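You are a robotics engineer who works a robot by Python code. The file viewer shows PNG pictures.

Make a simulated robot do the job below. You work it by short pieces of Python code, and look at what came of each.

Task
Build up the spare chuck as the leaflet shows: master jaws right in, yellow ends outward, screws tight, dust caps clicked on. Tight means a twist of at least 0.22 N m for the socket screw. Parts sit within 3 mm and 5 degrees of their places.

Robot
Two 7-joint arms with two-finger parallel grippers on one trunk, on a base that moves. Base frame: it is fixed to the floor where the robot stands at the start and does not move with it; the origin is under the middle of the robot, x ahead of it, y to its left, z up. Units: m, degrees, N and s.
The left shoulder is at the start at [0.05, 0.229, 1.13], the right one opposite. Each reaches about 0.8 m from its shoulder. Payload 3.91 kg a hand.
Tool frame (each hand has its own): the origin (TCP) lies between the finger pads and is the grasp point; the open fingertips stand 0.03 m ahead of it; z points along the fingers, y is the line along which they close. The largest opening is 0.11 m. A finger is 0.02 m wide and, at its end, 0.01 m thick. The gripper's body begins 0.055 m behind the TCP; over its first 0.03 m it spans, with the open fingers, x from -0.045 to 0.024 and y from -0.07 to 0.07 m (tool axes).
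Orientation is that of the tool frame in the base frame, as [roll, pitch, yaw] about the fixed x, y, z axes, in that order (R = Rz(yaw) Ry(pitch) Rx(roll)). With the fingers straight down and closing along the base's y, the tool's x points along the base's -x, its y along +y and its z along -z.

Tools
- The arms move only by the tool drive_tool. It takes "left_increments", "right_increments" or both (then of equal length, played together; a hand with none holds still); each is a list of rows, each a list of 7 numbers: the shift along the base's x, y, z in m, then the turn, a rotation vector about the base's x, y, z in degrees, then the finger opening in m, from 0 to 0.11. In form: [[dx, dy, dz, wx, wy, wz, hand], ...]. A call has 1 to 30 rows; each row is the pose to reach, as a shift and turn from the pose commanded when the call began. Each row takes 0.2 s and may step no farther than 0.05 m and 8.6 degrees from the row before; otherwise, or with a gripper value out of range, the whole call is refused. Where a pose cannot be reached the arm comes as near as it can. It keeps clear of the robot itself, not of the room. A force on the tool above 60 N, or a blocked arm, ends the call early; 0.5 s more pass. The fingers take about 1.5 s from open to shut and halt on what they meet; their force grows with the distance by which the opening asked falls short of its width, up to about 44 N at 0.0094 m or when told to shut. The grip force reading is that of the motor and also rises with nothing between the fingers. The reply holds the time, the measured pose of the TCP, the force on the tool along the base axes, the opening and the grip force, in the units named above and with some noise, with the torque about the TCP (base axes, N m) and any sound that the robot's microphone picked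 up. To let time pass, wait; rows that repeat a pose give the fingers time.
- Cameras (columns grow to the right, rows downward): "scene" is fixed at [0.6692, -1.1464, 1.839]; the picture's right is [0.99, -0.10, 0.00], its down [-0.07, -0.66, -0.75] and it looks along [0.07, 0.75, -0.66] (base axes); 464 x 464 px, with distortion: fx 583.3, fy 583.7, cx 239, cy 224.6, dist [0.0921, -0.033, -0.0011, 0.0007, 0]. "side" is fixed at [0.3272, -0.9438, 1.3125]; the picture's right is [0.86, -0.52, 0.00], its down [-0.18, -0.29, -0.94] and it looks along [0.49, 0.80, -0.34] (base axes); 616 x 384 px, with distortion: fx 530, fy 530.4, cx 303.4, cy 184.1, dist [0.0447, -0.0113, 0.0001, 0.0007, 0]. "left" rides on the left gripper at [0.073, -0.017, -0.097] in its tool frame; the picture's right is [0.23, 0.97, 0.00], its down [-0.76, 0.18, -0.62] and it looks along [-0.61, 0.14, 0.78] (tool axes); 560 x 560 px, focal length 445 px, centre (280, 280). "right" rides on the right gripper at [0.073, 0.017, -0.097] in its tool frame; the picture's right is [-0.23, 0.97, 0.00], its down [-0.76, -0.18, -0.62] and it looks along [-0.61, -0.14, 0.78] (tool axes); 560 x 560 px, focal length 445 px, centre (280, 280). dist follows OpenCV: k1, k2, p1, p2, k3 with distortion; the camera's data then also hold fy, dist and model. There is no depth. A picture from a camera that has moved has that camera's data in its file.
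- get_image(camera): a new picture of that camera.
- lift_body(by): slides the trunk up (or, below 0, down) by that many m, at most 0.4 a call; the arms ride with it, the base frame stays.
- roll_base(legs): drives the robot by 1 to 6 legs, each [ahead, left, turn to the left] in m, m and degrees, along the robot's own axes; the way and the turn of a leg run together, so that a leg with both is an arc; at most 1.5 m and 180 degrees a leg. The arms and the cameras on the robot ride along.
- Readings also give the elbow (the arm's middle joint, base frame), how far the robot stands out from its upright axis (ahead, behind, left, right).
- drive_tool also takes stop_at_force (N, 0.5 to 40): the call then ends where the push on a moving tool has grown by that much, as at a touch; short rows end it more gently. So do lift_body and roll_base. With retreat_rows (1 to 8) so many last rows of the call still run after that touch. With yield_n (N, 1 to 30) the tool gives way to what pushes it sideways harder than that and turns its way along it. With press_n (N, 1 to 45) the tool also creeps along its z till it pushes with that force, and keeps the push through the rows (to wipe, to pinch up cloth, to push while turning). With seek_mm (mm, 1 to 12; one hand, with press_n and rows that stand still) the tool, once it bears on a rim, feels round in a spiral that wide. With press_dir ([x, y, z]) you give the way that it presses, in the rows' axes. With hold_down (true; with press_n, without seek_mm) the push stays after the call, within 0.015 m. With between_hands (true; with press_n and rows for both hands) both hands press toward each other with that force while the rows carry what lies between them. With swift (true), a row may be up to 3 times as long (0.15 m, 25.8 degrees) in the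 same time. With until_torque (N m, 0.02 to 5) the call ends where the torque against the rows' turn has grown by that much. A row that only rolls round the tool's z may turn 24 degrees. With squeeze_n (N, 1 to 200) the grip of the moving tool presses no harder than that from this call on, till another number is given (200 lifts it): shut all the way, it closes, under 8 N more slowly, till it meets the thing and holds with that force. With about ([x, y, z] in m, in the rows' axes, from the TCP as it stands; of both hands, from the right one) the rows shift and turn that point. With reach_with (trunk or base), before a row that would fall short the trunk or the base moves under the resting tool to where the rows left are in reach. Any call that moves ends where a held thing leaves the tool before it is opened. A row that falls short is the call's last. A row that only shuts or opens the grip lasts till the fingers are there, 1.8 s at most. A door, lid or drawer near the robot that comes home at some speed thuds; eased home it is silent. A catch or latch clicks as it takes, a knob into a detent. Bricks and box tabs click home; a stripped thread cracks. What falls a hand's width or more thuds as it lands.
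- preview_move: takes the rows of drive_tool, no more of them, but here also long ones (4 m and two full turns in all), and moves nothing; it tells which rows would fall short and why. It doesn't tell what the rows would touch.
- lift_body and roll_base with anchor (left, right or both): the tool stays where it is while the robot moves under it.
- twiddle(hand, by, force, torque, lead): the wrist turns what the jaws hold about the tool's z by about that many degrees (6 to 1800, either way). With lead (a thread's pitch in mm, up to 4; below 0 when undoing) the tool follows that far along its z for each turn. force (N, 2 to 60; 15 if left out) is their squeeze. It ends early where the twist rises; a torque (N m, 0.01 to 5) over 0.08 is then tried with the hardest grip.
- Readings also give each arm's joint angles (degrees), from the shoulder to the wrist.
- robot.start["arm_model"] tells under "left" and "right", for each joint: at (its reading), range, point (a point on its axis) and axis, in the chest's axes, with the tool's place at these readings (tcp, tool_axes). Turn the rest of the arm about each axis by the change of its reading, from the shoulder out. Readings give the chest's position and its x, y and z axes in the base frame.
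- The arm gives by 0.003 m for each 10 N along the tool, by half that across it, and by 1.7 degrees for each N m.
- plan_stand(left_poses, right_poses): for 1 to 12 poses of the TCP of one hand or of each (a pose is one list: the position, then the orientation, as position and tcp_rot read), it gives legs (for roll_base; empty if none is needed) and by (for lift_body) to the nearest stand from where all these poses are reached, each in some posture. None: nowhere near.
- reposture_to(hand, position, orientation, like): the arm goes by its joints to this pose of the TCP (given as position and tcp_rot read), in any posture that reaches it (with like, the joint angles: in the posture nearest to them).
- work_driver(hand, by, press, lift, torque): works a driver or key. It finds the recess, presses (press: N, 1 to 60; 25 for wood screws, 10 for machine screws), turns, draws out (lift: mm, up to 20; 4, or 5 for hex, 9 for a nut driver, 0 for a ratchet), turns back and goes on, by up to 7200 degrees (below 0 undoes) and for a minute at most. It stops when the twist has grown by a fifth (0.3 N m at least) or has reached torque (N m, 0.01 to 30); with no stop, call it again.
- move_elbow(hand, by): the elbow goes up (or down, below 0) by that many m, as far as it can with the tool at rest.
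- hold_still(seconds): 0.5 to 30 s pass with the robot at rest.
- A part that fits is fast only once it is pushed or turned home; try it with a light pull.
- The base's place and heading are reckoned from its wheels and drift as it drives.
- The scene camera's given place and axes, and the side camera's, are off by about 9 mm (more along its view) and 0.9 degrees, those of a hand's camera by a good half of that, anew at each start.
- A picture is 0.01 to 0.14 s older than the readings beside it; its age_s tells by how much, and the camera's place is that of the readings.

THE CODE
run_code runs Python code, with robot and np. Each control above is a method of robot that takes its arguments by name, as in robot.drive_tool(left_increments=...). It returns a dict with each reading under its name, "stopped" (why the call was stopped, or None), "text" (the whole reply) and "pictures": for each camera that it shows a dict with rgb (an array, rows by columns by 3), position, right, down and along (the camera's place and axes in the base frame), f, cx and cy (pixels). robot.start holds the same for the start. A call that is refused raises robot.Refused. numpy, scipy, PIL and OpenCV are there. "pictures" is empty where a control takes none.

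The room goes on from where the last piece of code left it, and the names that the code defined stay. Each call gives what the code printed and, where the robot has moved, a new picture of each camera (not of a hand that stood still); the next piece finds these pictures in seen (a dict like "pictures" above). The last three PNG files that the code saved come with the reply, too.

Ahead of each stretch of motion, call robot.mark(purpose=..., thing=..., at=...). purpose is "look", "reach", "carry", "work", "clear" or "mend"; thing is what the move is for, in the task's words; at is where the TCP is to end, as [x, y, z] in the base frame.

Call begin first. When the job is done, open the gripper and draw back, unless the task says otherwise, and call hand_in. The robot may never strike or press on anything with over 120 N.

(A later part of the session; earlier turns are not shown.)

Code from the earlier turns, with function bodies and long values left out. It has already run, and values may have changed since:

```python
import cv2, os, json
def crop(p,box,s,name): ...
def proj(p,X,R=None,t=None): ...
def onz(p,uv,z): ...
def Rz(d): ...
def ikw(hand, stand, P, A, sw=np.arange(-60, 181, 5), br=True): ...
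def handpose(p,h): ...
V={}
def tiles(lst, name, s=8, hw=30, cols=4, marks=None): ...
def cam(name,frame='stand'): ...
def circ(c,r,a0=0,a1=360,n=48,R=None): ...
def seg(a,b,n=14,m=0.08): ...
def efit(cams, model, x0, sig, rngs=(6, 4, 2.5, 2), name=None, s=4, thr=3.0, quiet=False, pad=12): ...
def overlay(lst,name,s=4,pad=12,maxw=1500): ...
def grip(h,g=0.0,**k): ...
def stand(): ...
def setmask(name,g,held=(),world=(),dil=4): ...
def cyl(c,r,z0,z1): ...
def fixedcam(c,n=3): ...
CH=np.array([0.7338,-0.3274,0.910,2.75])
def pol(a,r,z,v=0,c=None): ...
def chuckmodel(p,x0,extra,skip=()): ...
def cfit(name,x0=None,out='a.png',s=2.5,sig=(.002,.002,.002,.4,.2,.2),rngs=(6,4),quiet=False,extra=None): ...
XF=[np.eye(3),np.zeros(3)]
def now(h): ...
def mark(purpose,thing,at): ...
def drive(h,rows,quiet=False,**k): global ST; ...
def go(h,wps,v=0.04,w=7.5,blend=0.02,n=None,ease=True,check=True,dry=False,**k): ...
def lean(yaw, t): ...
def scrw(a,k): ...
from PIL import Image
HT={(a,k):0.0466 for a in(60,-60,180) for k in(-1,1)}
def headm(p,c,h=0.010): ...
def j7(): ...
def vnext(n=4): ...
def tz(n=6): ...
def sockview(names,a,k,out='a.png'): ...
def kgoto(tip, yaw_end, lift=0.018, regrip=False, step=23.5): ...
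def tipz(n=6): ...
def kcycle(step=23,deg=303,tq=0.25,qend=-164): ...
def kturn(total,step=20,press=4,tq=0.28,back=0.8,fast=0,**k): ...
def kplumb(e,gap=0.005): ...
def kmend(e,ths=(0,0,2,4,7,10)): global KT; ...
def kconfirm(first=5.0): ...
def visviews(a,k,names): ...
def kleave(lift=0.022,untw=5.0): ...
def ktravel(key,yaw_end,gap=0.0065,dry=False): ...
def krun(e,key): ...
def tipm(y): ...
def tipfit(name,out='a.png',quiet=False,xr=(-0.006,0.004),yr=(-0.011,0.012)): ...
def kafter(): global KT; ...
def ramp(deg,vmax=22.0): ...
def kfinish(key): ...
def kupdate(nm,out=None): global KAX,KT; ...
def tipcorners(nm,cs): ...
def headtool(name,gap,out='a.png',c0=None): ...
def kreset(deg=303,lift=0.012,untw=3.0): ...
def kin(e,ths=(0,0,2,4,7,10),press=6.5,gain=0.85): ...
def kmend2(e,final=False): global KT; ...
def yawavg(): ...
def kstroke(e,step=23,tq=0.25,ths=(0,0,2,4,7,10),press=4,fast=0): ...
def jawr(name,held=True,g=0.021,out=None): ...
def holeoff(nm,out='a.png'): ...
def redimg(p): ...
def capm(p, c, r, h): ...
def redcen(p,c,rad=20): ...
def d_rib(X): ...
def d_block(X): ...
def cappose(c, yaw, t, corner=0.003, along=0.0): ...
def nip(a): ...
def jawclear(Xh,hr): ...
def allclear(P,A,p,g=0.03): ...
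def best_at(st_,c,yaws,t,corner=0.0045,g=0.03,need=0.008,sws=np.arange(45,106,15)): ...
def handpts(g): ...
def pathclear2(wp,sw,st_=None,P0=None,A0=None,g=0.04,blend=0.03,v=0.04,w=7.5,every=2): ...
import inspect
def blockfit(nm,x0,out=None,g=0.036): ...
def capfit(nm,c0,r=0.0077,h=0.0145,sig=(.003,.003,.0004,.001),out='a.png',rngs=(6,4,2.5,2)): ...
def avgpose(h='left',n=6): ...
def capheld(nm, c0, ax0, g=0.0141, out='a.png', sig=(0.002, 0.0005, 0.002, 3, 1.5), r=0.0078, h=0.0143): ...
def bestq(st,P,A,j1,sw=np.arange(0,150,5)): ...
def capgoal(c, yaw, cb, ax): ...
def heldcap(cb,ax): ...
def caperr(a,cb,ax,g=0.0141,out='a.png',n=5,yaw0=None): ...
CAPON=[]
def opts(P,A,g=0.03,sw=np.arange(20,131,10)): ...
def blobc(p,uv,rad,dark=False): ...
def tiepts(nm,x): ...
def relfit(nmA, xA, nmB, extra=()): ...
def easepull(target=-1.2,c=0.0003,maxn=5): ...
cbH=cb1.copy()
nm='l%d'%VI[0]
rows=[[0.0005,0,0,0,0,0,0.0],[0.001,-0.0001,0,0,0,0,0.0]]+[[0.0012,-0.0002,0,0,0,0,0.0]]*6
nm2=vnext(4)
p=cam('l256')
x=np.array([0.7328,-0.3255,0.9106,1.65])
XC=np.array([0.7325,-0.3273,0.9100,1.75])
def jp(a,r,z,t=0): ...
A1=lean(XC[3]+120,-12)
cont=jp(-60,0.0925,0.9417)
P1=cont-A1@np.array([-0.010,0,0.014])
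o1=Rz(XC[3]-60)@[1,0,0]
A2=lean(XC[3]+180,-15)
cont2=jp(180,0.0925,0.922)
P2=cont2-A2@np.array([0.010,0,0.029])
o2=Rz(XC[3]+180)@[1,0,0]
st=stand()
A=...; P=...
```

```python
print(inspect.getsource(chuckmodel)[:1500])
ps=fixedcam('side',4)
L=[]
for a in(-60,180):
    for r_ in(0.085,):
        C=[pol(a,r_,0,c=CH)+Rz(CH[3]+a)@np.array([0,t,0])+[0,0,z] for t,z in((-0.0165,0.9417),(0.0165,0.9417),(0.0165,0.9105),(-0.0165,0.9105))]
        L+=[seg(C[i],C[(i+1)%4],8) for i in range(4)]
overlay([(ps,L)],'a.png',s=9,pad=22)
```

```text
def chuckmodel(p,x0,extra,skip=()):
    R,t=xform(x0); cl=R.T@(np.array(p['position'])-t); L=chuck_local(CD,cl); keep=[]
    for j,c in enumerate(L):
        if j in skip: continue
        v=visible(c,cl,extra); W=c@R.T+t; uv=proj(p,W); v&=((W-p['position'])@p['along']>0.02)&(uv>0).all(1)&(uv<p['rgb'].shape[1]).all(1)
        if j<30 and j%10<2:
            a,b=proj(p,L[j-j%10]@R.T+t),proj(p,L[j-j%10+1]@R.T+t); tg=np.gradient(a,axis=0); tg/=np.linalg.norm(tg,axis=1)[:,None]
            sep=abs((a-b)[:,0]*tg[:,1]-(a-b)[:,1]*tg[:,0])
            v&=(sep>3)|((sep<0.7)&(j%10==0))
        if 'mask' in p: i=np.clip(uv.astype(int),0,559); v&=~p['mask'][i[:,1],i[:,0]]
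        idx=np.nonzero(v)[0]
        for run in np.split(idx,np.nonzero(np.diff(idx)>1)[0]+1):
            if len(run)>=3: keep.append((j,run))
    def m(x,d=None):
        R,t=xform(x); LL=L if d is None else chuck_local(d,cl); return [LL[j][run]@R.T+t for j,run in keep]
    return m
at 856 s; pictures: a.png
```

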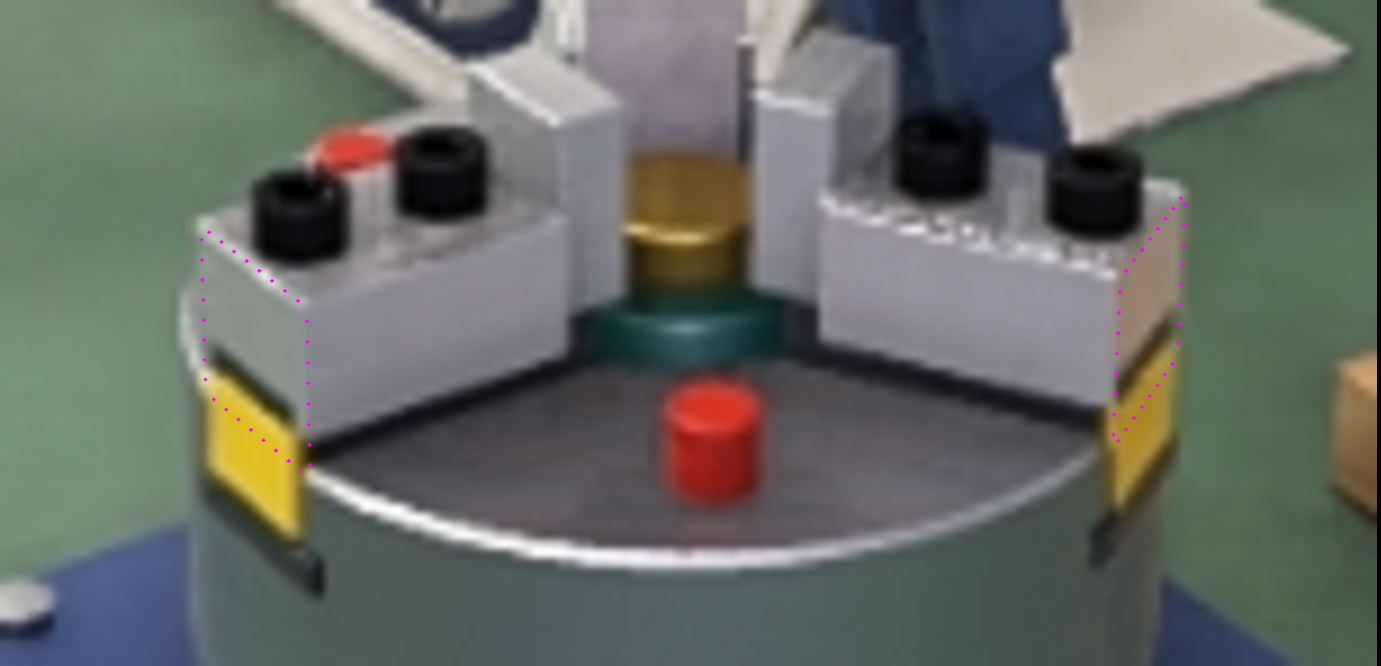

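```python
A1=lean(XC[3]+120,-10); cont=jp(-60,0.0852,0.9417); P1=cont-A1@np.array([-0.010,0,0.014]); Pa=P1+0.010*o1
P0,A0=now('left'); Pu=P0+[0,0,0.03]; CAPON.append(cyl(nip(0),0.009,0.910,0.926))
wp=[(P0+[0.004,0,0.068],lean(178,-12),0.016),(Pa+0.004*o1+[0.012,0.012,0.055],lean(132,-10),0.003),(Pa+0.002*o1+[0,0,0.025],A1,0.001),(Pa,A1,0.001)]
pathclear2(wp,[80,110],P0=Pu,A0=A0,g=0.021,every=1,blend=0.02)
t_=go('left',wp,blend=0.02,dry=True)
```

```text
0 [ 0.793 -0.324  0.983]  | sw80 min 0.022(7) [100, 39, -103, 65, -92, 84, 77] | sw110 min 0.022(7) [80, 37, -65, 65, -118, 100, 72]
1 [ 0.796 -0.325  1.007]  | sw80 min 0.031(7) [103, 38, -104, 63, -90, 86, 71] | sw110 min 0.031(7) [84, 37, -66, 63, -116, 101, 68]
2 [ 0.797 -0.336  1.012]  | sw80 min 0.033(7) [103, 36, -103, 60, -89, 85, 64] | sw110 min 0.033(7) [85, 35, -67, 60, -115, 100, 61]
3 [ 0.797 -0.348  1.012]  | sw80 min 0.033(7) [102, 34, -103, 57, -88, 84, 56] | sw110 min 0.033(7) [86, 33, -67, 57, -114, 98, 53]
4 [ 0.798 -0.36   1.012]  | sw80 min 0.031(7) [102, 32, -103, 53, -87, 84, 48] | sw110 min 0.031(7) [86, 31, -67, 53, -114, 97, 45]
5 [ 0.799 -0.372  1.012]  | sw80 min 0.029(7) [101, 30, -102, 49, -85, 83, 39] | sw110 min 0.029(7) [87, 29, -68, 49, -113, 95, 37]
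6 [ 0.799 -0.384  1.012]  | sw80 min 0.028(7) [100, 27, -102, 44, -84, 83, 30] | sw110 min 0.028(7) [88, 26, -68, 44, -112, 94, 29]
7 [ 0.8   -0.396  1.012]  | sw80 min 0.029(7) [100, 24, -102, 38, -82, 83, 21] | sw110 min 0.029(7) [89, 23, -69, 38, -111, 92, 20]
8 [ 0.799 -0.407  1.008]  | sw80 min 0.027(7) [98, 21, -101, 32, -81, 83, 11] | sw110 min 0.027(7) [90, 20, -69, 32, -110, 91, 11]
9 [ 0.79  -0.414  0.988]  | sw80 min 0.014(7) [97, 21, -101, 34, -80, 81, 6] | sw110 min 0.014(7) [88, 20, -69, 34, -109, 89, 5]
10 [ 0.787 -0.415  0.966]  | sw80 min 0.005(7) [95, 22, -101, 36, -81, 78, 5] | sw110 min 0.005(7) [85, 21, -69, 36, -109, 88, 4]
11 [ 0.786 -0.415  0.957]  | sw80 min 0.002(7) [94, 22, -101, 36, -81, 77, 5] | sw110 min 0.002(7) [84, 21, -69, 36, -110, 87, 5]
NOT MOVED: 12 every row is in reach
at 856 s; pictures: scene, side
```

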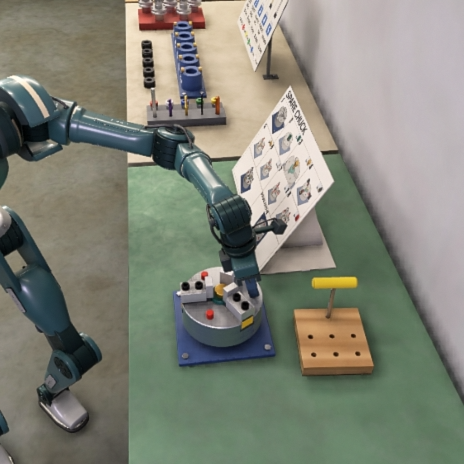

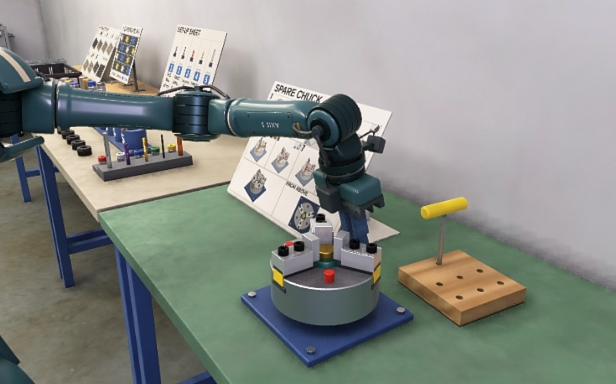

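```python
mark('clear','dust cap',Pu)
r=grip('left',0.021)
r=go('left',[(Pu,A0,0.021)],v=0.015)
nm=vnext(4); print(nm); Image.fromarray(V[nm]['rgb']).crop((180,130,400,350)).resize((880,880),Image.BICUBIC).save('b.png')
mark('reach','master jaw',Pa)
r=go('left',wp,blend=0.015,v=0.025)
nm=vnext(5); nmJ=nm; x=jawr(nm,held=False,g=0.001,out='a.png')
P,A=handpose(V[nm],'left'); print('finger side rel. jaw axis mm',(Rz(x[3]-60).T@(P+A@np.array([-0.010,0,0.014])-x[:3])*1000).round(1))
```

```text
857.0 left pos [ 0.792  -0.3233  0.9449] F [0.4 0.6 0.2] T [0.   0.03 0.01] grip 0.0209 0.1 q [78, 38, -70, 65, -117, 94, 75]
858.4 left pos [ 0.7898 -0.3243  0.9777] F [ 0.1 -0.3 -0.1] T [ 0.04 -0.   -0.01] grip 0.0209 0.0 q [81, 38, -69, 66, -116, 98, 74]
  cam-tcp [ 0.7909 -0.3238  0.9781] yaw -178.18 z-axis [ 0.2314 -0.0011 -0.9729]
l267
861.2 left pos [ 0.7878 -0.415   0.9543] F [ 0.8  1.3 -0.3] T [-0.01 -0.01 -0.01] grip 0.0001 16.8 q [85, 20, -70, 35, -109, 86, 4]
  cam-tcp [ 0.7879 -0.4144  0.9543] yaw 121.92 z-axis [ 0.0925 -0.1417 -0.9856]
l268 [ 0.7315 -0.3229  0.9019  1.7954] {}
finger side rel. jaw axis mm [100.   -0.3  36.9]
at 861 s; pictures: scene, left, side, b.png, a.png
```

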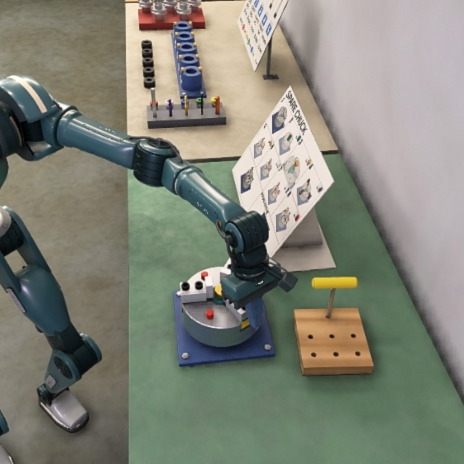

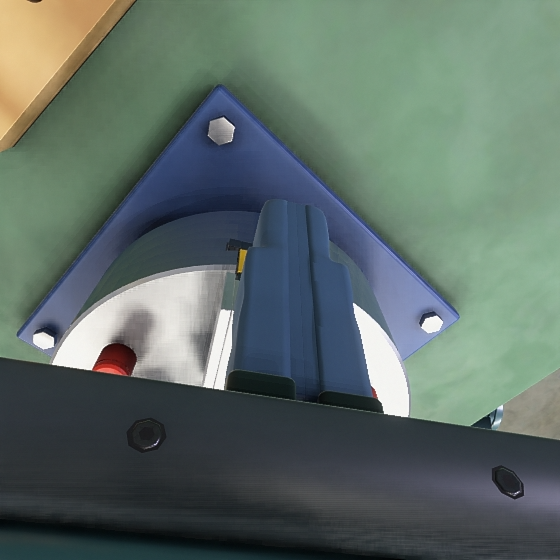

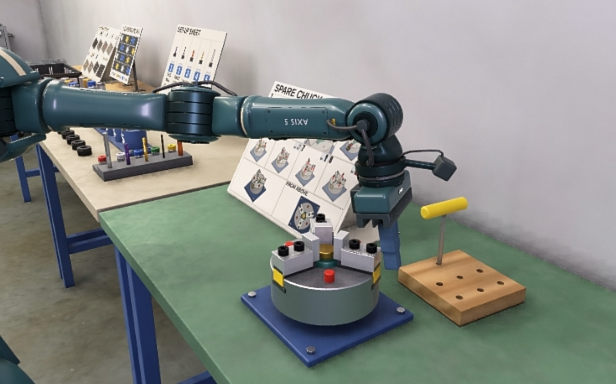

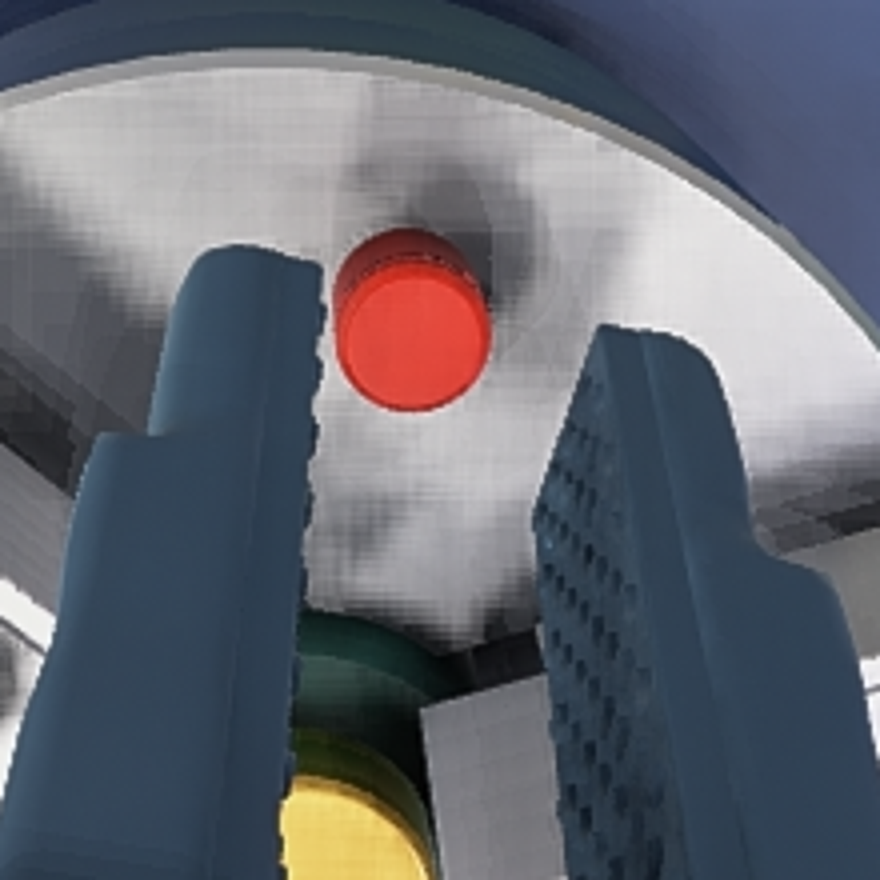

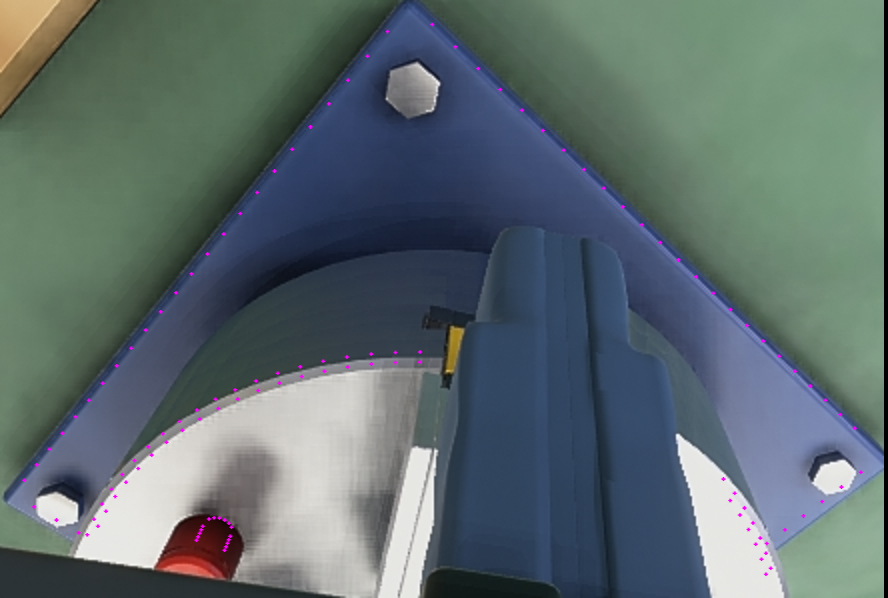

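```python
ps0=fixedcam('side',6)
P0,A0=avgpose(); print((Rz(XC[3]-60).T@(P0+A0@np.array([-0.010,0,0.014])-XC[:3])*1000).round(1))
mark('work','master jaw',P1-0.0012*o1)
ds=[0.003,0.006]+list(np.arange(0.0075,0.0185,0.001))
r=drive('left',[list(-d*o1)+[0,0,0,0.001] for d in ds],stop_at_force=4)
P,A=avgpose(); print((Rz(XC[3]-60).T@(P+A@np.array([-0.010,0,0.014])-XC[:3])*1000).round(1), 'F radial',(XF[0]@np.array(r['left_wrist_force']))@o1)
ps1=fixedcam('side',6)
Image.fromarray(np.vstack([np.array(Image.fromarray(q['rgb']).crop((300,225,410,295)).resize((1100,700),Image.BICUBIC)) for q in(ps0,ps1)])).resize((880,1120)).save('a.png')
def imshift(a,b,box):
    f=lambda q:cv2.cvtColor(q['rgb'],cv2.COLOR_RGB2GRAY).astype(np.float32)
    A_,B_=f(a),f(b); u0,v0,u1,v1=box; T=A_[v0:v1,u0:u1]; W=np.array([[1,0,u0],[0,1,v0]],np.float32)
    cc,W=cv2.findTransformECC(T,B_,W,cv2.MOTION_TRANSLATION,(3,100,1e-5),None,1); return W[:,2]-[u0,v0]
print('head shift px',imshift(ps0,ps1,(345,240,378,256)),'per mm inward',proj(ps0,jp(-60,0.060,0.947))[0]-proj(ps0,jp(-60,0.061,0.947))[0])
```

```text
[95.8  1.3 28.8]
STOP: stopped in row 10 (left hand): the force on the tool changed by as much as was asked; the commanded pose now l
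863.7 left pos [ 0.7819 -0.4058  0.9573] F [ 0.4 -1.1  0.1] T [-0.04 -0.02  0.01] grip 0.0001 16.9 q [84, 24, -70, 42, -108, 88, 8]
[85.8  0.8 31.4] F radial 1.1869599475812014
head shift px [-0.2265  0.0356] per mm inward [-0.6313 -0.1418]
at 864 s; pictures: scene, left, side, a.png
```

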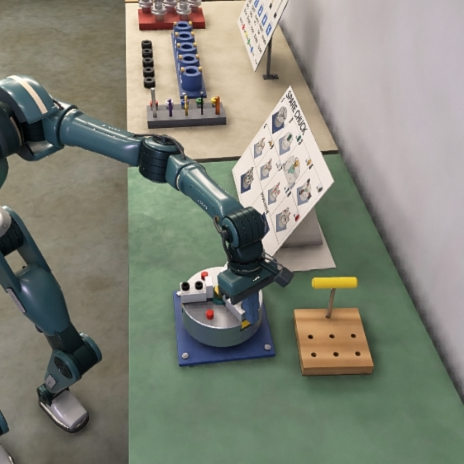

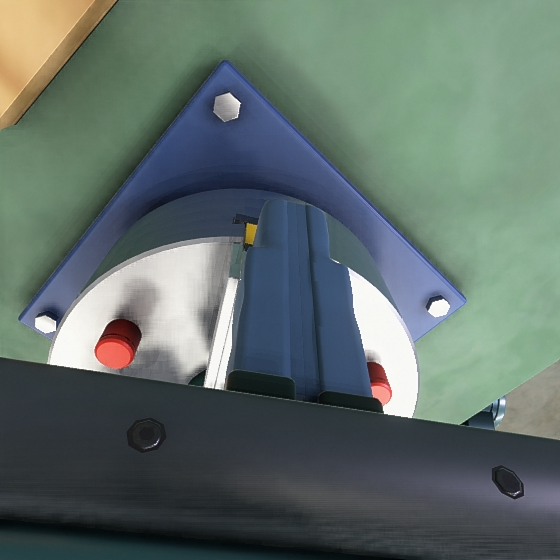

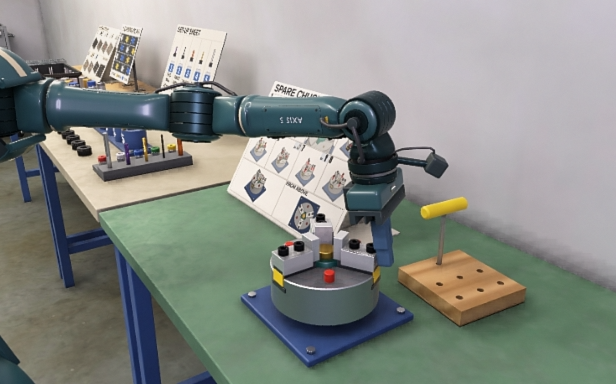

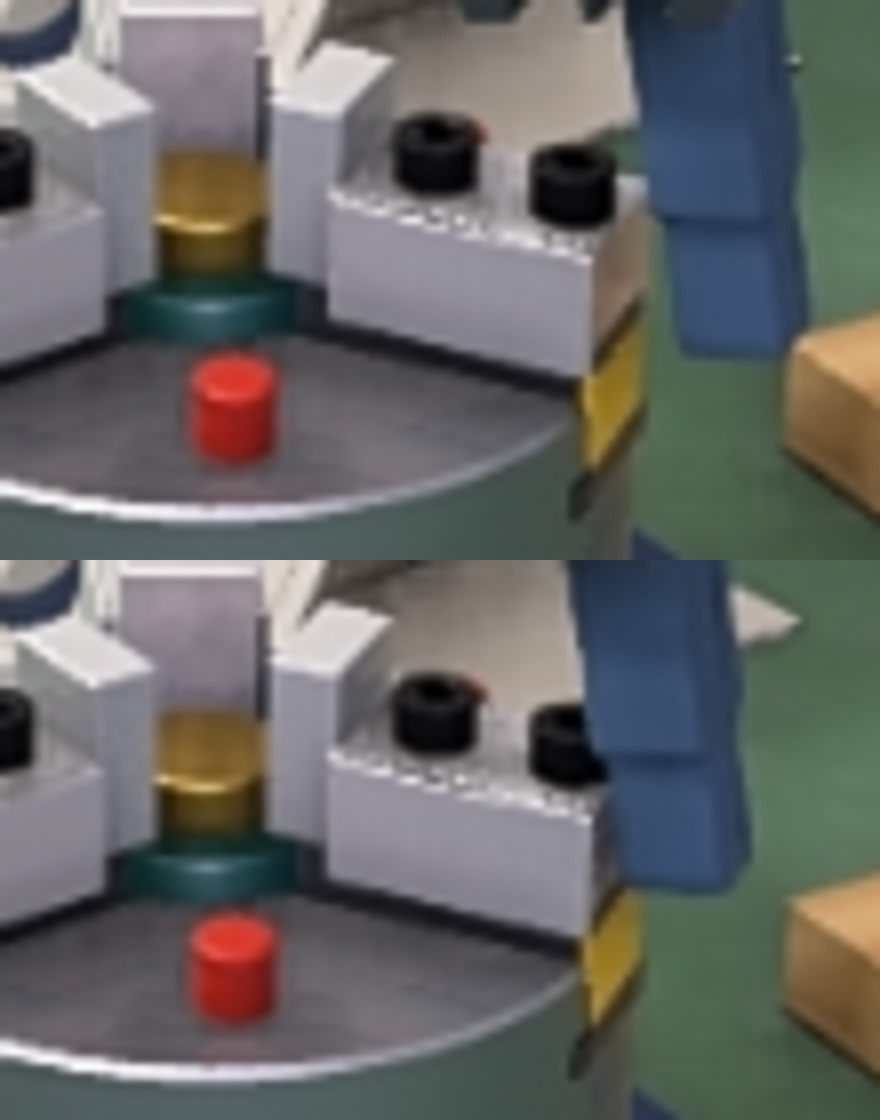

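```python
r=drive('left',[[0,0,0,0,0,0,0.001]]*6,press_n=10,press_dir=list(-o1))
P,A=avgpose(); print((Rz(XC[3]-60).T@(P+A@np.array([-0.010,0,0.014])-XC[:3])*1000).round(1), 'F radial',(XF[0]@np.array(r['left_wrist_force']))@o1)
ps2=fixedcam('side',6)
for b in((345,240,361,254),(332,232,350,266)): print('shift px',imshift(ps0,ps1,b),imshift(ps0,ps2,b))
print('jaw180',imshift(ps0,ps2,(274,238,308,258)),'plate',imshift(ps0,ps2,(296,340,325,366)))
```

```text
865.1 left pos [ 0.782  -0.4028  0.9584] F [ 4.7 -8.3  0.8] T [-0.08 -0.06 -0.01] grip 0.0001 16.3 q [83, 26, -70, 45, -108, 87, 9]
[82.9  2.  32.2] F radial 9.534420504411614
shift px [-0.1718  0.0244] [-1.1549 -0.2884]
shift px [-0.1393  0.002 ] [-0.9622 -0.1578]
jaw180 [-0.0316  0.0457] plate [0.0157 0.0256]
at 865 s; pictures: scene, side
```

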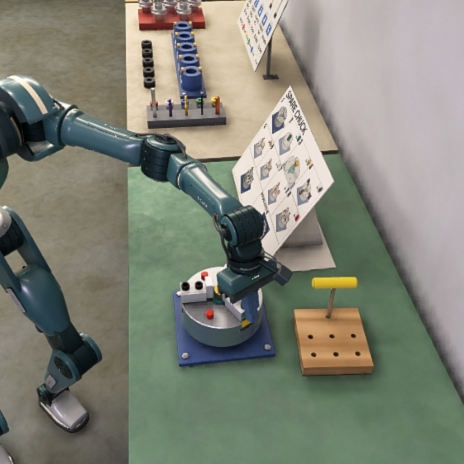

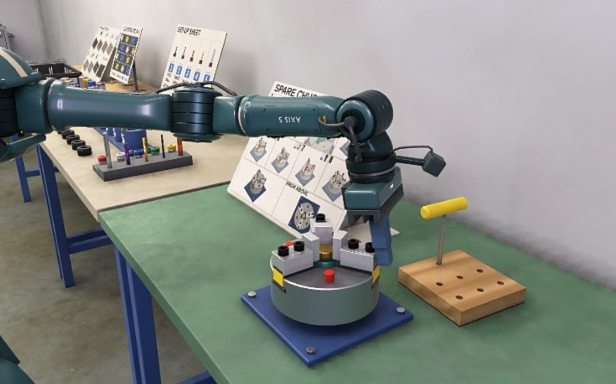

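```python
P0,A0=now('left'); mark('clear','master jaw',P0+0.01*o1+[0,0,0.012])
r=drive('left',[list(0.005*o1)+[0,0,0,0.001],list(0.011*o1+[0,0,0.001])+[0,0,0,0.001],list(0.016*o1+[0,0,0.006])+[0,0,0,0.001],list(0.018*o1+[0,0,0.014])+[0,0,0,0.001]])
P0,A0=now('left')
A2=lean(XC[3]+180,-15); cont2=jp(180,0.0852,0.923); P2=cont2-A2@np.array([0.010,0,0.029]); Pb=P2+0.010*o2
wp=[(np.r_[P0[:2]+0.002*o1[:2],1.008],lean(125,-12),0.001),((0.69,-0.385,1.012),lean(152,-14),0.001),(Pb+0.006*o2+[0,-0.004,0.058],lean(178,-15),0.001),(Pb+0.003*o2+[0,0,0.025],A2,0.001),(Pb,A2,0.001)]
pathclear2(wp,[80,110],g=0.002,every=1,blend=0.02)
t_=go('left',wp,blend=0.02,v=0.03,dry=True)
```

```text
866.4 left pos [ 0.7875 -0.4149  0.9713] F [0.6 0.2 0.4] T [ 0.02 -0.   -0.02] grip 0.0001 16.5 q [86, 20, -70, 34, -108, 88, 4]
0 [ 0.79  -0.416  0.98 ]  | sw80 min 0.010(7) [96, 20, -101, 33, -81, 80, 5] | sw110 min 0.010(7) [87, 20, -69, 33, -109, 88, 4]
1 [ 0.787 -0.416  1.004]  | sw80 min 0.025(7) [99, 22, -101, 37, -81, 80, 10] | sw110 min 0.025(7) [89, 21, -69, 37, -109, 89, 9]
2 [ 0.764 -0.409  1.009]  | sw80 min 0.025(7) [101, 27, -102, 51, -84, 79, 26] | sw110 min 0.025(7) [86, 26, -68, 51, -111, 92, 24]
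3 [ 0.737 -0.4    1.01 ]  | sw80 min 0.031(7) [102, 31, -102, 63, -87, 80, 41] | sw110 min 0.031(7) [84, 29, -67, 63, -112, 95, 38]
4 [ 0.711 -0.392  1.011]  | sw80 min 0.036(7) [103, 33, -102, 71, -89, 81, 54] | sw110 min 0.036(7) [83, 31, -66, 71, -114, 99, 51]
5 [ 0.686 -0.382  1.012]  | sw80 min 0.036(7) [104, 34, -102, 79, -91, 83, 67] | sw110 min 0.036(7) [82, 32, -66, 79, -114, 102, 63]
6 [ 0.665 -0.369  1.01 ]  | sw80 min 0.031(7) [104, 36, -101, 85, -92, 85, 79] | sw110 min 0.031(7) [80, 33, -65, 85, -115, 105, 75]
7 [ 0.644 -0.355  1.009]  | sw80 min 0.025(7) [105, 36, -101, 91, -93, 88, 91] | sw110 min 0.025(7) [79, 34, -65, 91, -114, 109, 86]
8 [ 0.624 -0.341  1.007]  | sw80 min 0.029(7) [105, 37, -101, 96, -93, 90, 102] | sw110 min 0.029(7) [78, 34, -65, 96, -114, 112, 97]
9 [ 0.616 -0.332  0.986]  | sw80 min 0.016(7) [103, 38, -102, 99, -95, 90, 110] | sw110 min 0.016(7) [75, 35, -65, 99, -115, 112, 104]
10 [ 0.619 -0.331  0.958]  | sw80 min 0.005(7) [100, 38, -102, 99, -97, 88, 112] | sw110 min 0.005(7) [72, 35, -65, 99, -118, 110, 105]
11 [ 0.62  -0.331  0.948]  | sw80 min 0.003(7) [99, 38, -103, 99, -98, 87, 112] | sw110 min 0.003(7) [71, 36, -66, 99, -119, 109, 105]
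NOT MOVED: 13 every row is in reach
at 866 s; pictures: scene, left, side
```

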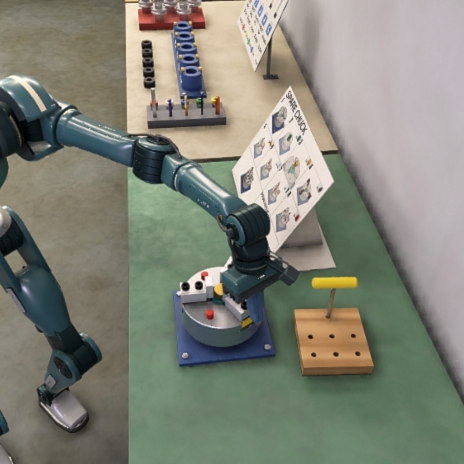

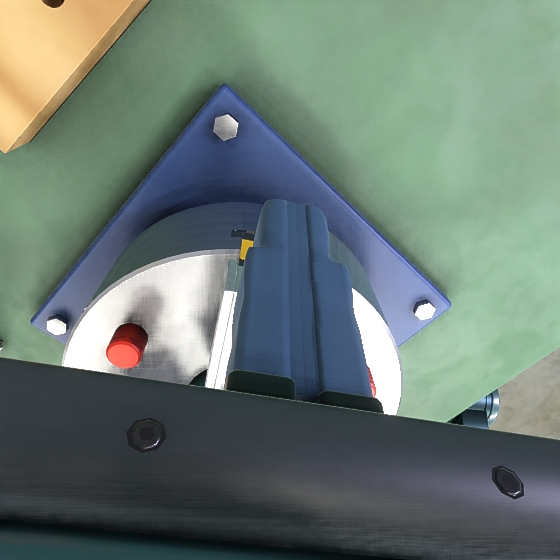

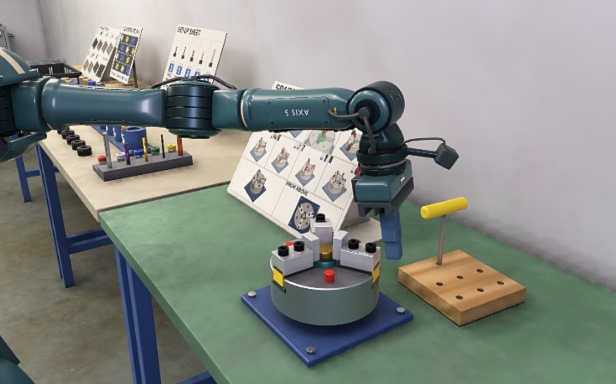

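```python
mark('reach','master jaw',Pb)
r=go('left',wp,blend=0.02,v=0.03)
ps3=fixedcam('side',6); print('jaw-60 after release px',imshift(ps0,ps3,(345,240,361,254)))
P,A=avgpose(); rel=(Rz(XC[3]+180).T@(P+A@np.array([0.010,0,0.029])-XC[:3])*1000); print('tip rel. jaw axis',rel.round(1))
if r and not r['stopped'] and abs(rel[1])<6 and 88<rel[0]<102 and 8<rel[2]<20:
    mark('work','master jaw',P2-0.0015*o2)
    d0=(rel[0]-88)/1000
    r=drive('left',[list(-d0*f*o2)+[0,0,0,0.001] for f in(0.5,1)],quiet=True)
    r=drive('left',[[0,0,0,0,0,0,0.001]]*8,press_n=10,press_dir=list(-o2))
    P,A=avgpose(); print((Rz(XC[3]+180).T@(P+A@np.array([0.010,0,0.029])-XC[:3])*1000).round(1),'F radial',(XF[0]@np.array(r['left_wrist_force']))@o2)
    ps4=fixedcam('side',6)
    print('jaw180 shift px',imshift(ps3,ps4,(293,238,308,253)),'per mm inward',proj(ps0,jp(180,0.046,0.947))[0]-proj(ps0,jp(180,0.047,0.947))[0],'jaw-60',imshift(ps3,ps4,(345,240,361,254)))
```

```text
869.3 left pos [ 0.6212 -0.3313  0.9489] F [-0.2  0.5 -0.5] T [0.02 0.03 0.  ] grip 0.0001 16.2 q [83, 38, -82, 99, -109, 100, 109]
  cam-tcp [ 0.6212 -0.3309  0.9484] yaw -178.40 z-axis [ 0.2598  0.0102 -0.9656]
jaw-60 after release px [-1.0208 -0.1259]
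tip rel. jaw axis [94.1  0.1 13. ]
871.8 left pos [ 0.6328 -0.3306  0.9492] F [-9.9  0.3 -0.1] T [0.03 0.26 0.02] grip 0.0001 16.6 q [84, 39, -82, 96, -108, 99, 106]
[81.6  1.5 14.3] F radial 9.886137632664669
jaw180 shift px [ 0.7959 -0.1242] per mm inward [ 0.5669 -0.1715] jaw-60 [0.394  0.0477]
at 872 s; pictures: scene, left, side
```

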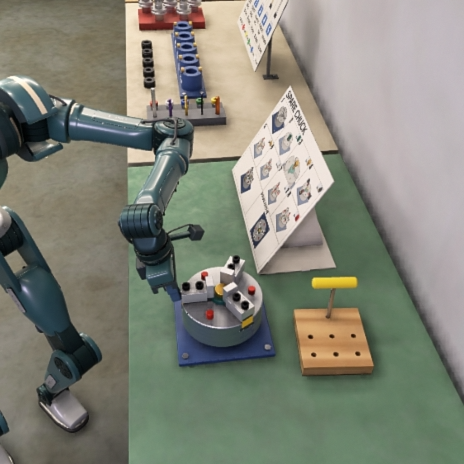

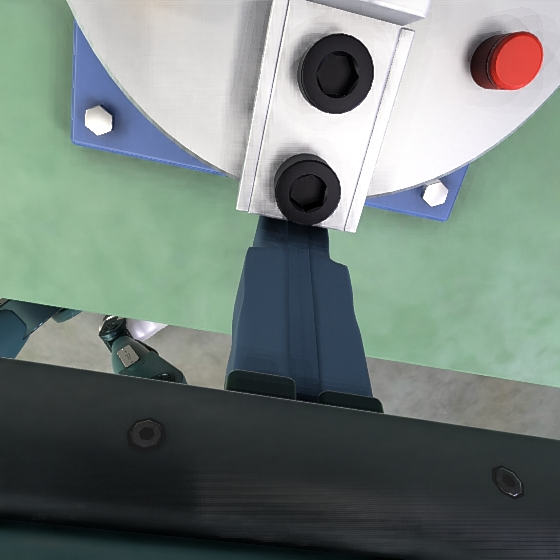

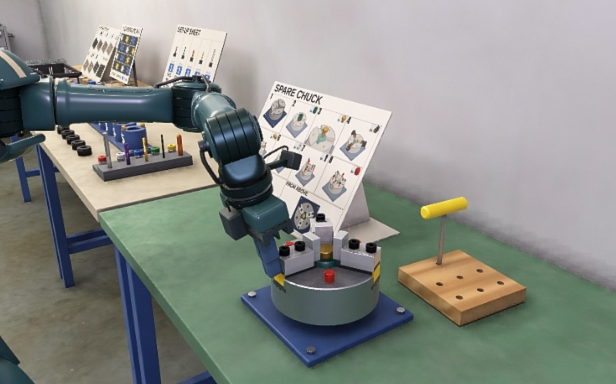

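```python
tc=cam('l267','tool')
for Pf,Af in[((0.60,-0.26,1.07),lean(155,-50)),((0.59,-0.24,1.08),lean(150,-52)),((0.58,-0.27,1.08),lean(160,-52)),((0.60,-0.22,1.08),lean(142,-52))]:
    Pf=np.array(Pf); X=(circ(XC[:3]+[0,0,0.02],0.09,n=24)-Pf)@Af; uv=proj(tc,X)
    print(Pf,'u',uv[:,0].min().round(),uv[:,0].max().round(),'v',uv[:,1].min().round(),uv[:,1].max().round(),opts(Pf,Af,0.07,[80,100,115]))
```

```text
[ 0.6  -0.26  1.07] u 145.0 418.0 v -19.0 235.0 [(80, [112, 52, -101, 136, -123, 100, 105], 7, 0.105)]
[ 0.59 -0.24  1.08] u 152.0 408.0 v -13.0 220.0 []
[ 0.58 -0.27  1.08] u 146.0 404.0 v -10.0 226.0 [(80, [110, 44, -97, 134, -122, 109, 112], 5, 0.12)]
[ 0.6  -0.22  1.08] u 150.0 407.0 v -17.0 216.0 []
at 872 s; pictures: none, as the robot has not moved
```

```python
R_=[]
for xf in(0.58,0.62,0.66):
  for yf in(-0.28,-0.23,-0.18):
    for zf in(1.06,1.10):
      for t in(-36,-42,-48):
        Pf=np.array([xf,yf,zf]); yw=np.degrees(np.arctan2(yf-XC[1],xf-XC[0]))%360
        for dy in(-10,0):
            Af=lean(yw+dy,t); uv=proj(tc,(circ(XC[:3]+[0,0,0.02],0.088,n=24)-Pf)@Af)
            if uv.min()<0 or uv[:,0].max()>560: continue
            o=[k for k in ikw('left',st,Pf,Af,[80,95],br=False) if k[1][5]>0 and 40<k[1][0]<125]
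            if o:
                k=max(o,key=lambda k:k[5]); R_.append((round(k[5]),xf,yf,zf,round(yw+dy),t,uv[:,1].max().round(),k[1].round(0).astype(int).tolist()))
R_.sort(reverse=True); [print(k) for k in R_[:14]];
```

```text
(22, 0.66, -0.28, 1.1, 147, -42, np.float64(298.0), [123, 57, -108, 122, -111, 82, 81])
(22, 0.66, -0.28, 1.1, 137, -42, np.float64(295.0), [101, 62, -81, 122, -115, 86, 66])
(19, 0.66, -0.28, 1.1, 147, -48, np.float64(325.0), [122, 58, -108, 125, -119, 82, 85])
(18, 0.66, -0.28, 1.1, 137, -48, np.float64(322.0), [98, 64, -80, 126, -122, 84, 69])
(17, 0.66, -0.28, 1.06, 147, -48, np.float64(321.0), [116, 59, -109, 127, -126, 81, 89])
(17, 0.62, -0.28, 1.1, 157, -48, np.float64(272.0), [116, 49, -99, 127, -118, 98, 100])
(16, 0.66, -0.28, 1.06, 137, -48, np.float64(318.0), [120, 63, -114, 128, -124, 71, 79])
(14, 0.66, -0.23, 1.1, 117, -48, np.float64(270.0), [117, 82, -99, 130, -105, 62, 40])
(14, 0.62, -0.28, 1.1, 147, -48, np.float64(269.0), [119, 54, -103, 130, -118, 89, 92])
(12, 0.66, -0.23, 1.1, 127, -48, np.float64(273.0), [109, 79, -90, 132, -113, 71, 54])
(5, 0.62, -0.23, 1.1, 139, -48, np.float64(233.0), [100, 69, -78, 139, -119, 90, 76])
at 872 s; pictures: none, as the robot has not moved
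```

```python
P0,A0=now('left'); Pf=np.array([0.635,-0.28,1.105]); Af=lean(150,-43)
wp=[(P0+0.020*o2+[0,0,0.003],None,0.001),(P0+0.028*o2+[0,0.003,0.06],lean(178,-18),0.02),(Pf,Af,0.085)]
mark('clear','master jaw',Pf)
r=go('left',wp,blend=0.012,v=0.025)
nm=vnext(6); print(nm)
setmask(nm,0.085,(),[scrw(*q) for q in HT]+CAPON,dil=3)
x=cfit(nm,np.r_[XC],out='a.png',s=3,rngs=(8,6,4),sig=(.004,.004,.002,.5,.1,.1))
Image.fromarray(V[nm]['rgb']).crop((120,0,440,320)).resize((1120,1120),Image.BICUBIC).save('b.png')
ps5=fixedcam('side',6); crop(ps5,(230,190,420,375),6,'c.png');
```

```text
874.4 left pos [ 0.6392 -0.2788  1.1061] F [-0.  -0.4  0. ] T [0.01 0.04 0.01] grip 0.0852 0.0 q [104, 55, -84, 124, -118, 98, 84]
  cam-tcp [ 0.6391 -0.2787  1.1055] yaw 150.73 z-axis [ 0.599  -0.3477 -0.7213]
l269
efit [0.73271, -0.32583, 0.9087, 1.96266, 0.00644, 0.03504] sd [0.0002, 0.00024, 0.00057, 0.10505, 0.09528, 0.09594] n 50 med 0.21 in1 0.98
at 874 s; pictures: scene, left, side, a.png, b.png, c.png
```

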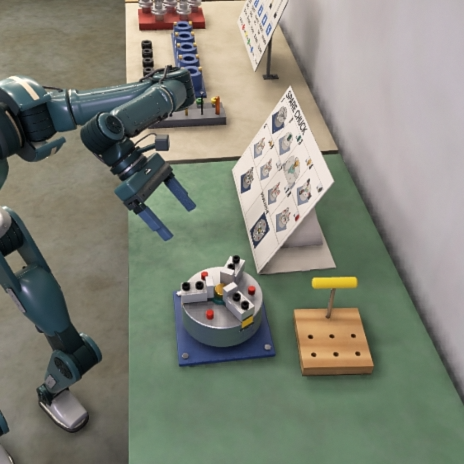

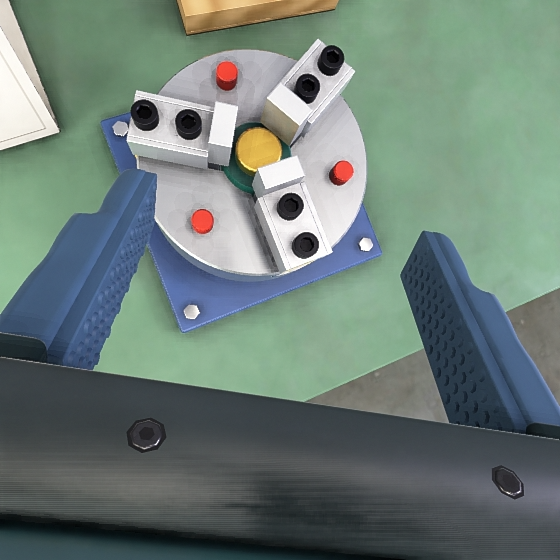

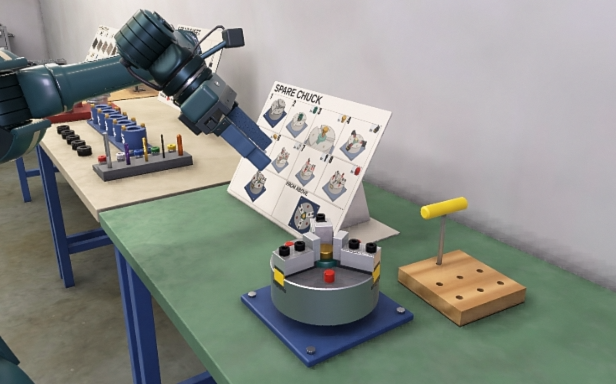

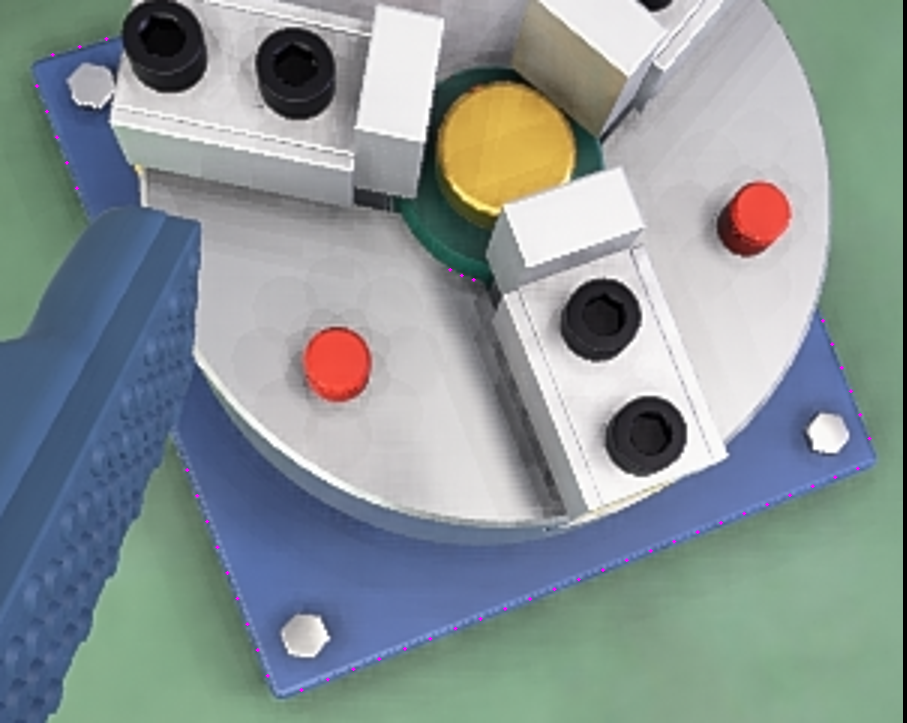

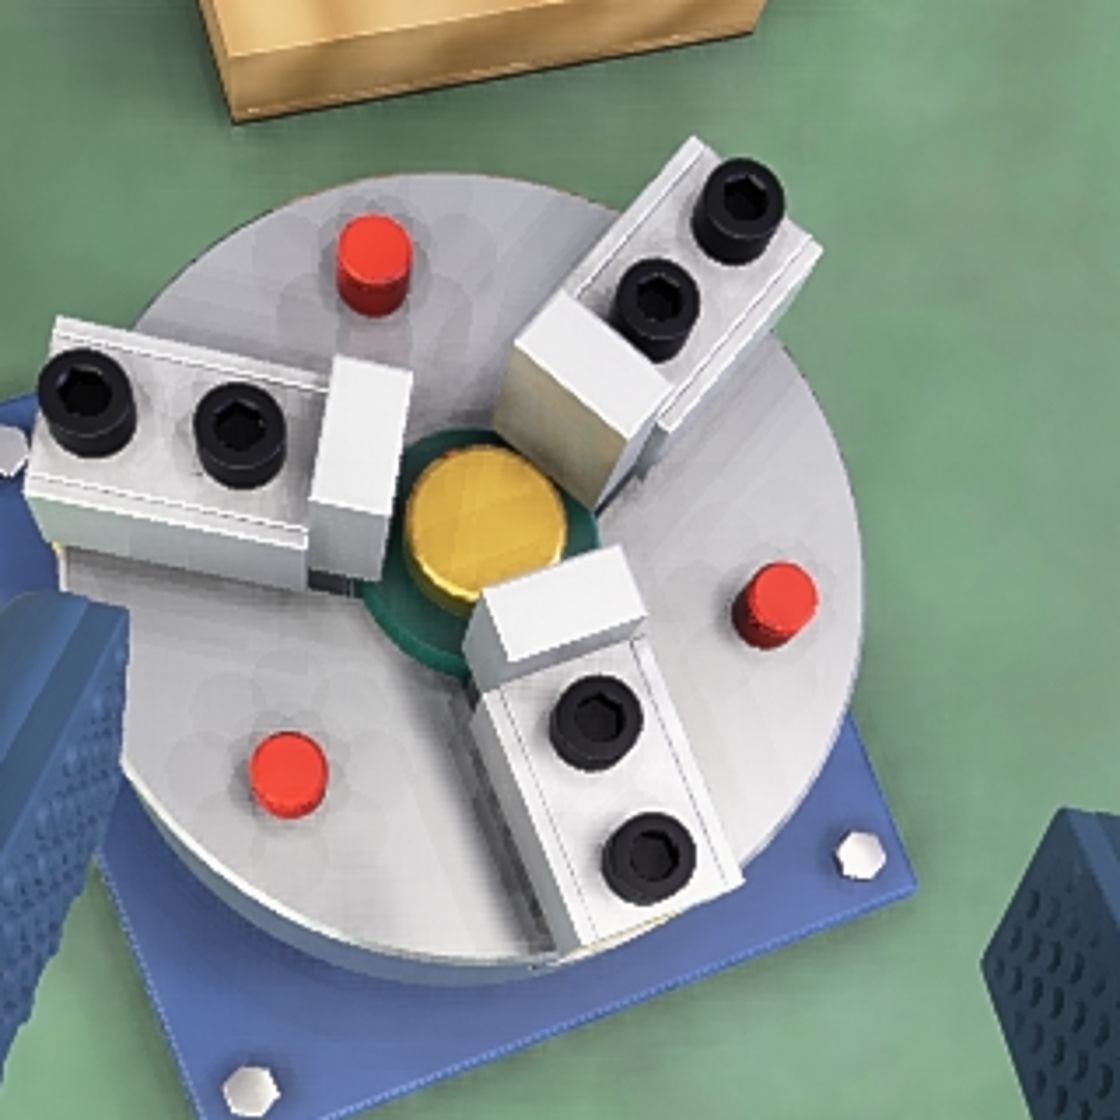

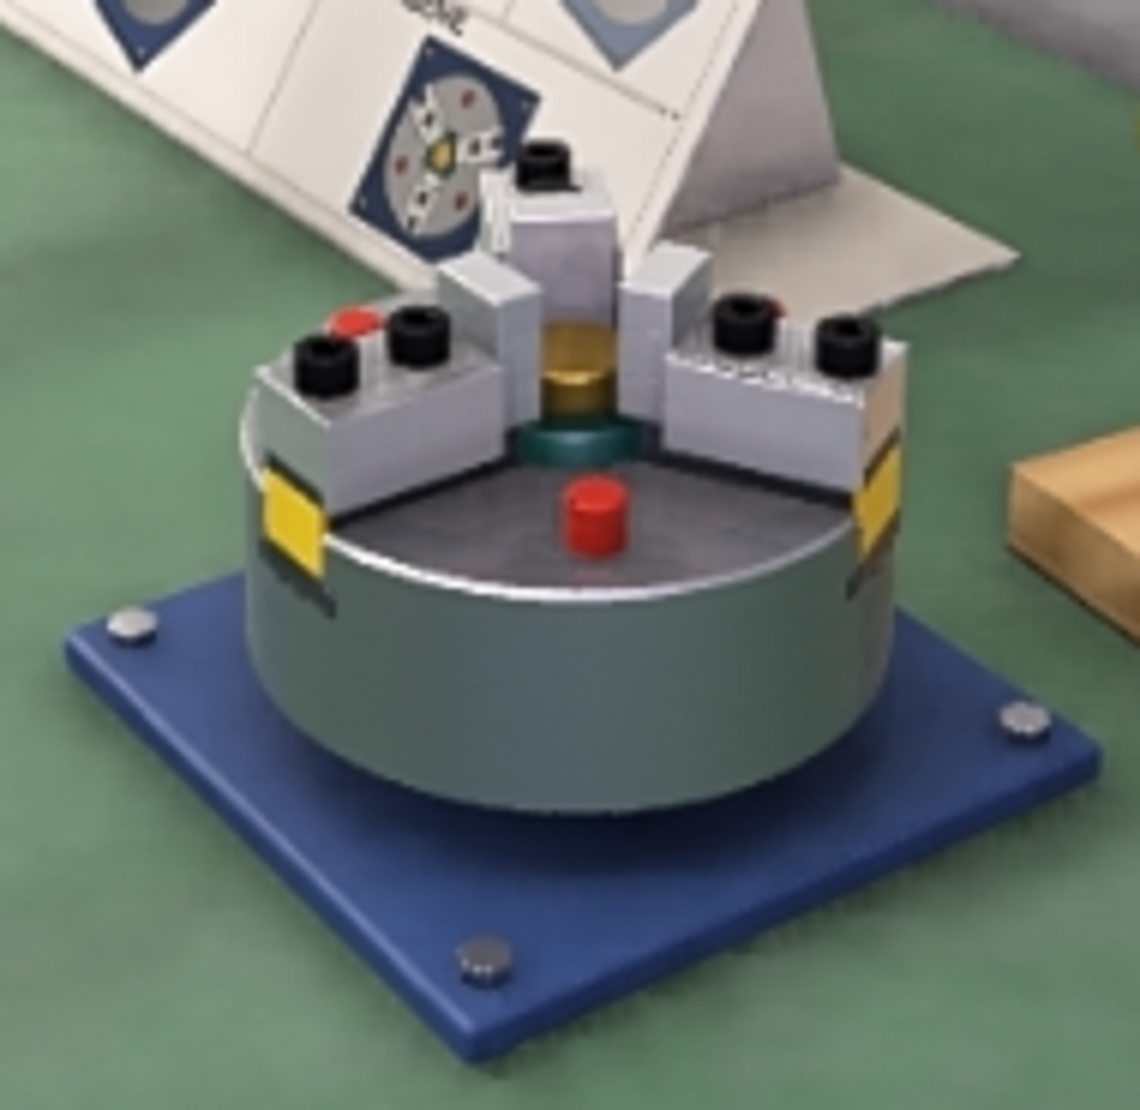

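```python
setmask(nm,0.085,(),dil=3); p=cam(nm); hs={}
for a in(60,-60,180):
    for k in(-1,1):
        c0=pol(a,0.0605+k*0.0135,x[2]+0.0412,c=x); c=efit([p],lambda y,i:headm(p,y),c0,[.002,.002,0],rngs=(4,3,2),quiet=True)
        v=Rz(x[3]+a).T@(c-x[:3])*1000; hs[(a,k)]=(round(float(v[0]-k*13.5),1),round(float(v[1]),1))
print('jaws',hs)
for a in(0,120,240):
    c0=pol(a,0.062,x[2],c=x); y=efit([redimg(p)],lambda y,i:capm(p,[y[0],y[1],x[2]],y[2],0.0145),[c0[0],c0[1],0.0077],[.002,.002,.0003],rngs=(4,2.5,2),quiet=True)
    print('cap',a,'offset mm',((y[:2]-c0[:2])*1000).round(1),'r',round(y[2]*1000,2))
# cap heights from the fixed cameras
psn=fixedcam('scene',6)
for a in(0,120,240):
    for q,nq in((ps5,'side'),(psn,'scene')):
        uv=proj(q,nip(a)+[0,0,0.0143])[0]; print(a,nq,uv.round(1),end=' | ')
    print()
tiles([(q,proj(q,nip(a)+[0,0,0.0143])[0],'%s %d'%(nq,a)) for q,nq in((ps5,'side'),(psn,'scene')) for a in(0,120,240)],'c.png',s=12,hw=14,cols=3)
s0_=robot.start['pictures']
Image.fromarray(np.hstack([s0_['scene']['rgb'],psn['rgb']])).resize((1624,812),Image.BICUBIC).save('a.png')
Image.fromarray(np.vstack([s0_['side']['rgb'],ps5['rgb']])).resize((1078,1344),Image.BICUBIC).save('b.png')
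```

```text
jaws {(60, -1): (61.7, -0.9), (60, 1): (61.9, -1.1), (-60, -1): (61.3, 0.3), (-60, 1): (61.6, 0.2), (180, -1): (59.7, 0.9), (180, 1): (59.9, 0.8)}
cap 0 offset mm [ 0.6 -0.6] r 7.63
cap 120 offset mm [ 0.6 -0. ] r 7.84
cap 240 offset mm [ 0.  -0.9] r 7.45
0 side [356.5 241.2] | 0 scene [251.8 288.5] | 
120 side [289.9 243.5] | 120 scene [204.9 273.8] | 
240 side [329.8 271.8] | 240 scene [210.2 312.6] |
at 874 s; pictures: c.png, a.png, b.png
```

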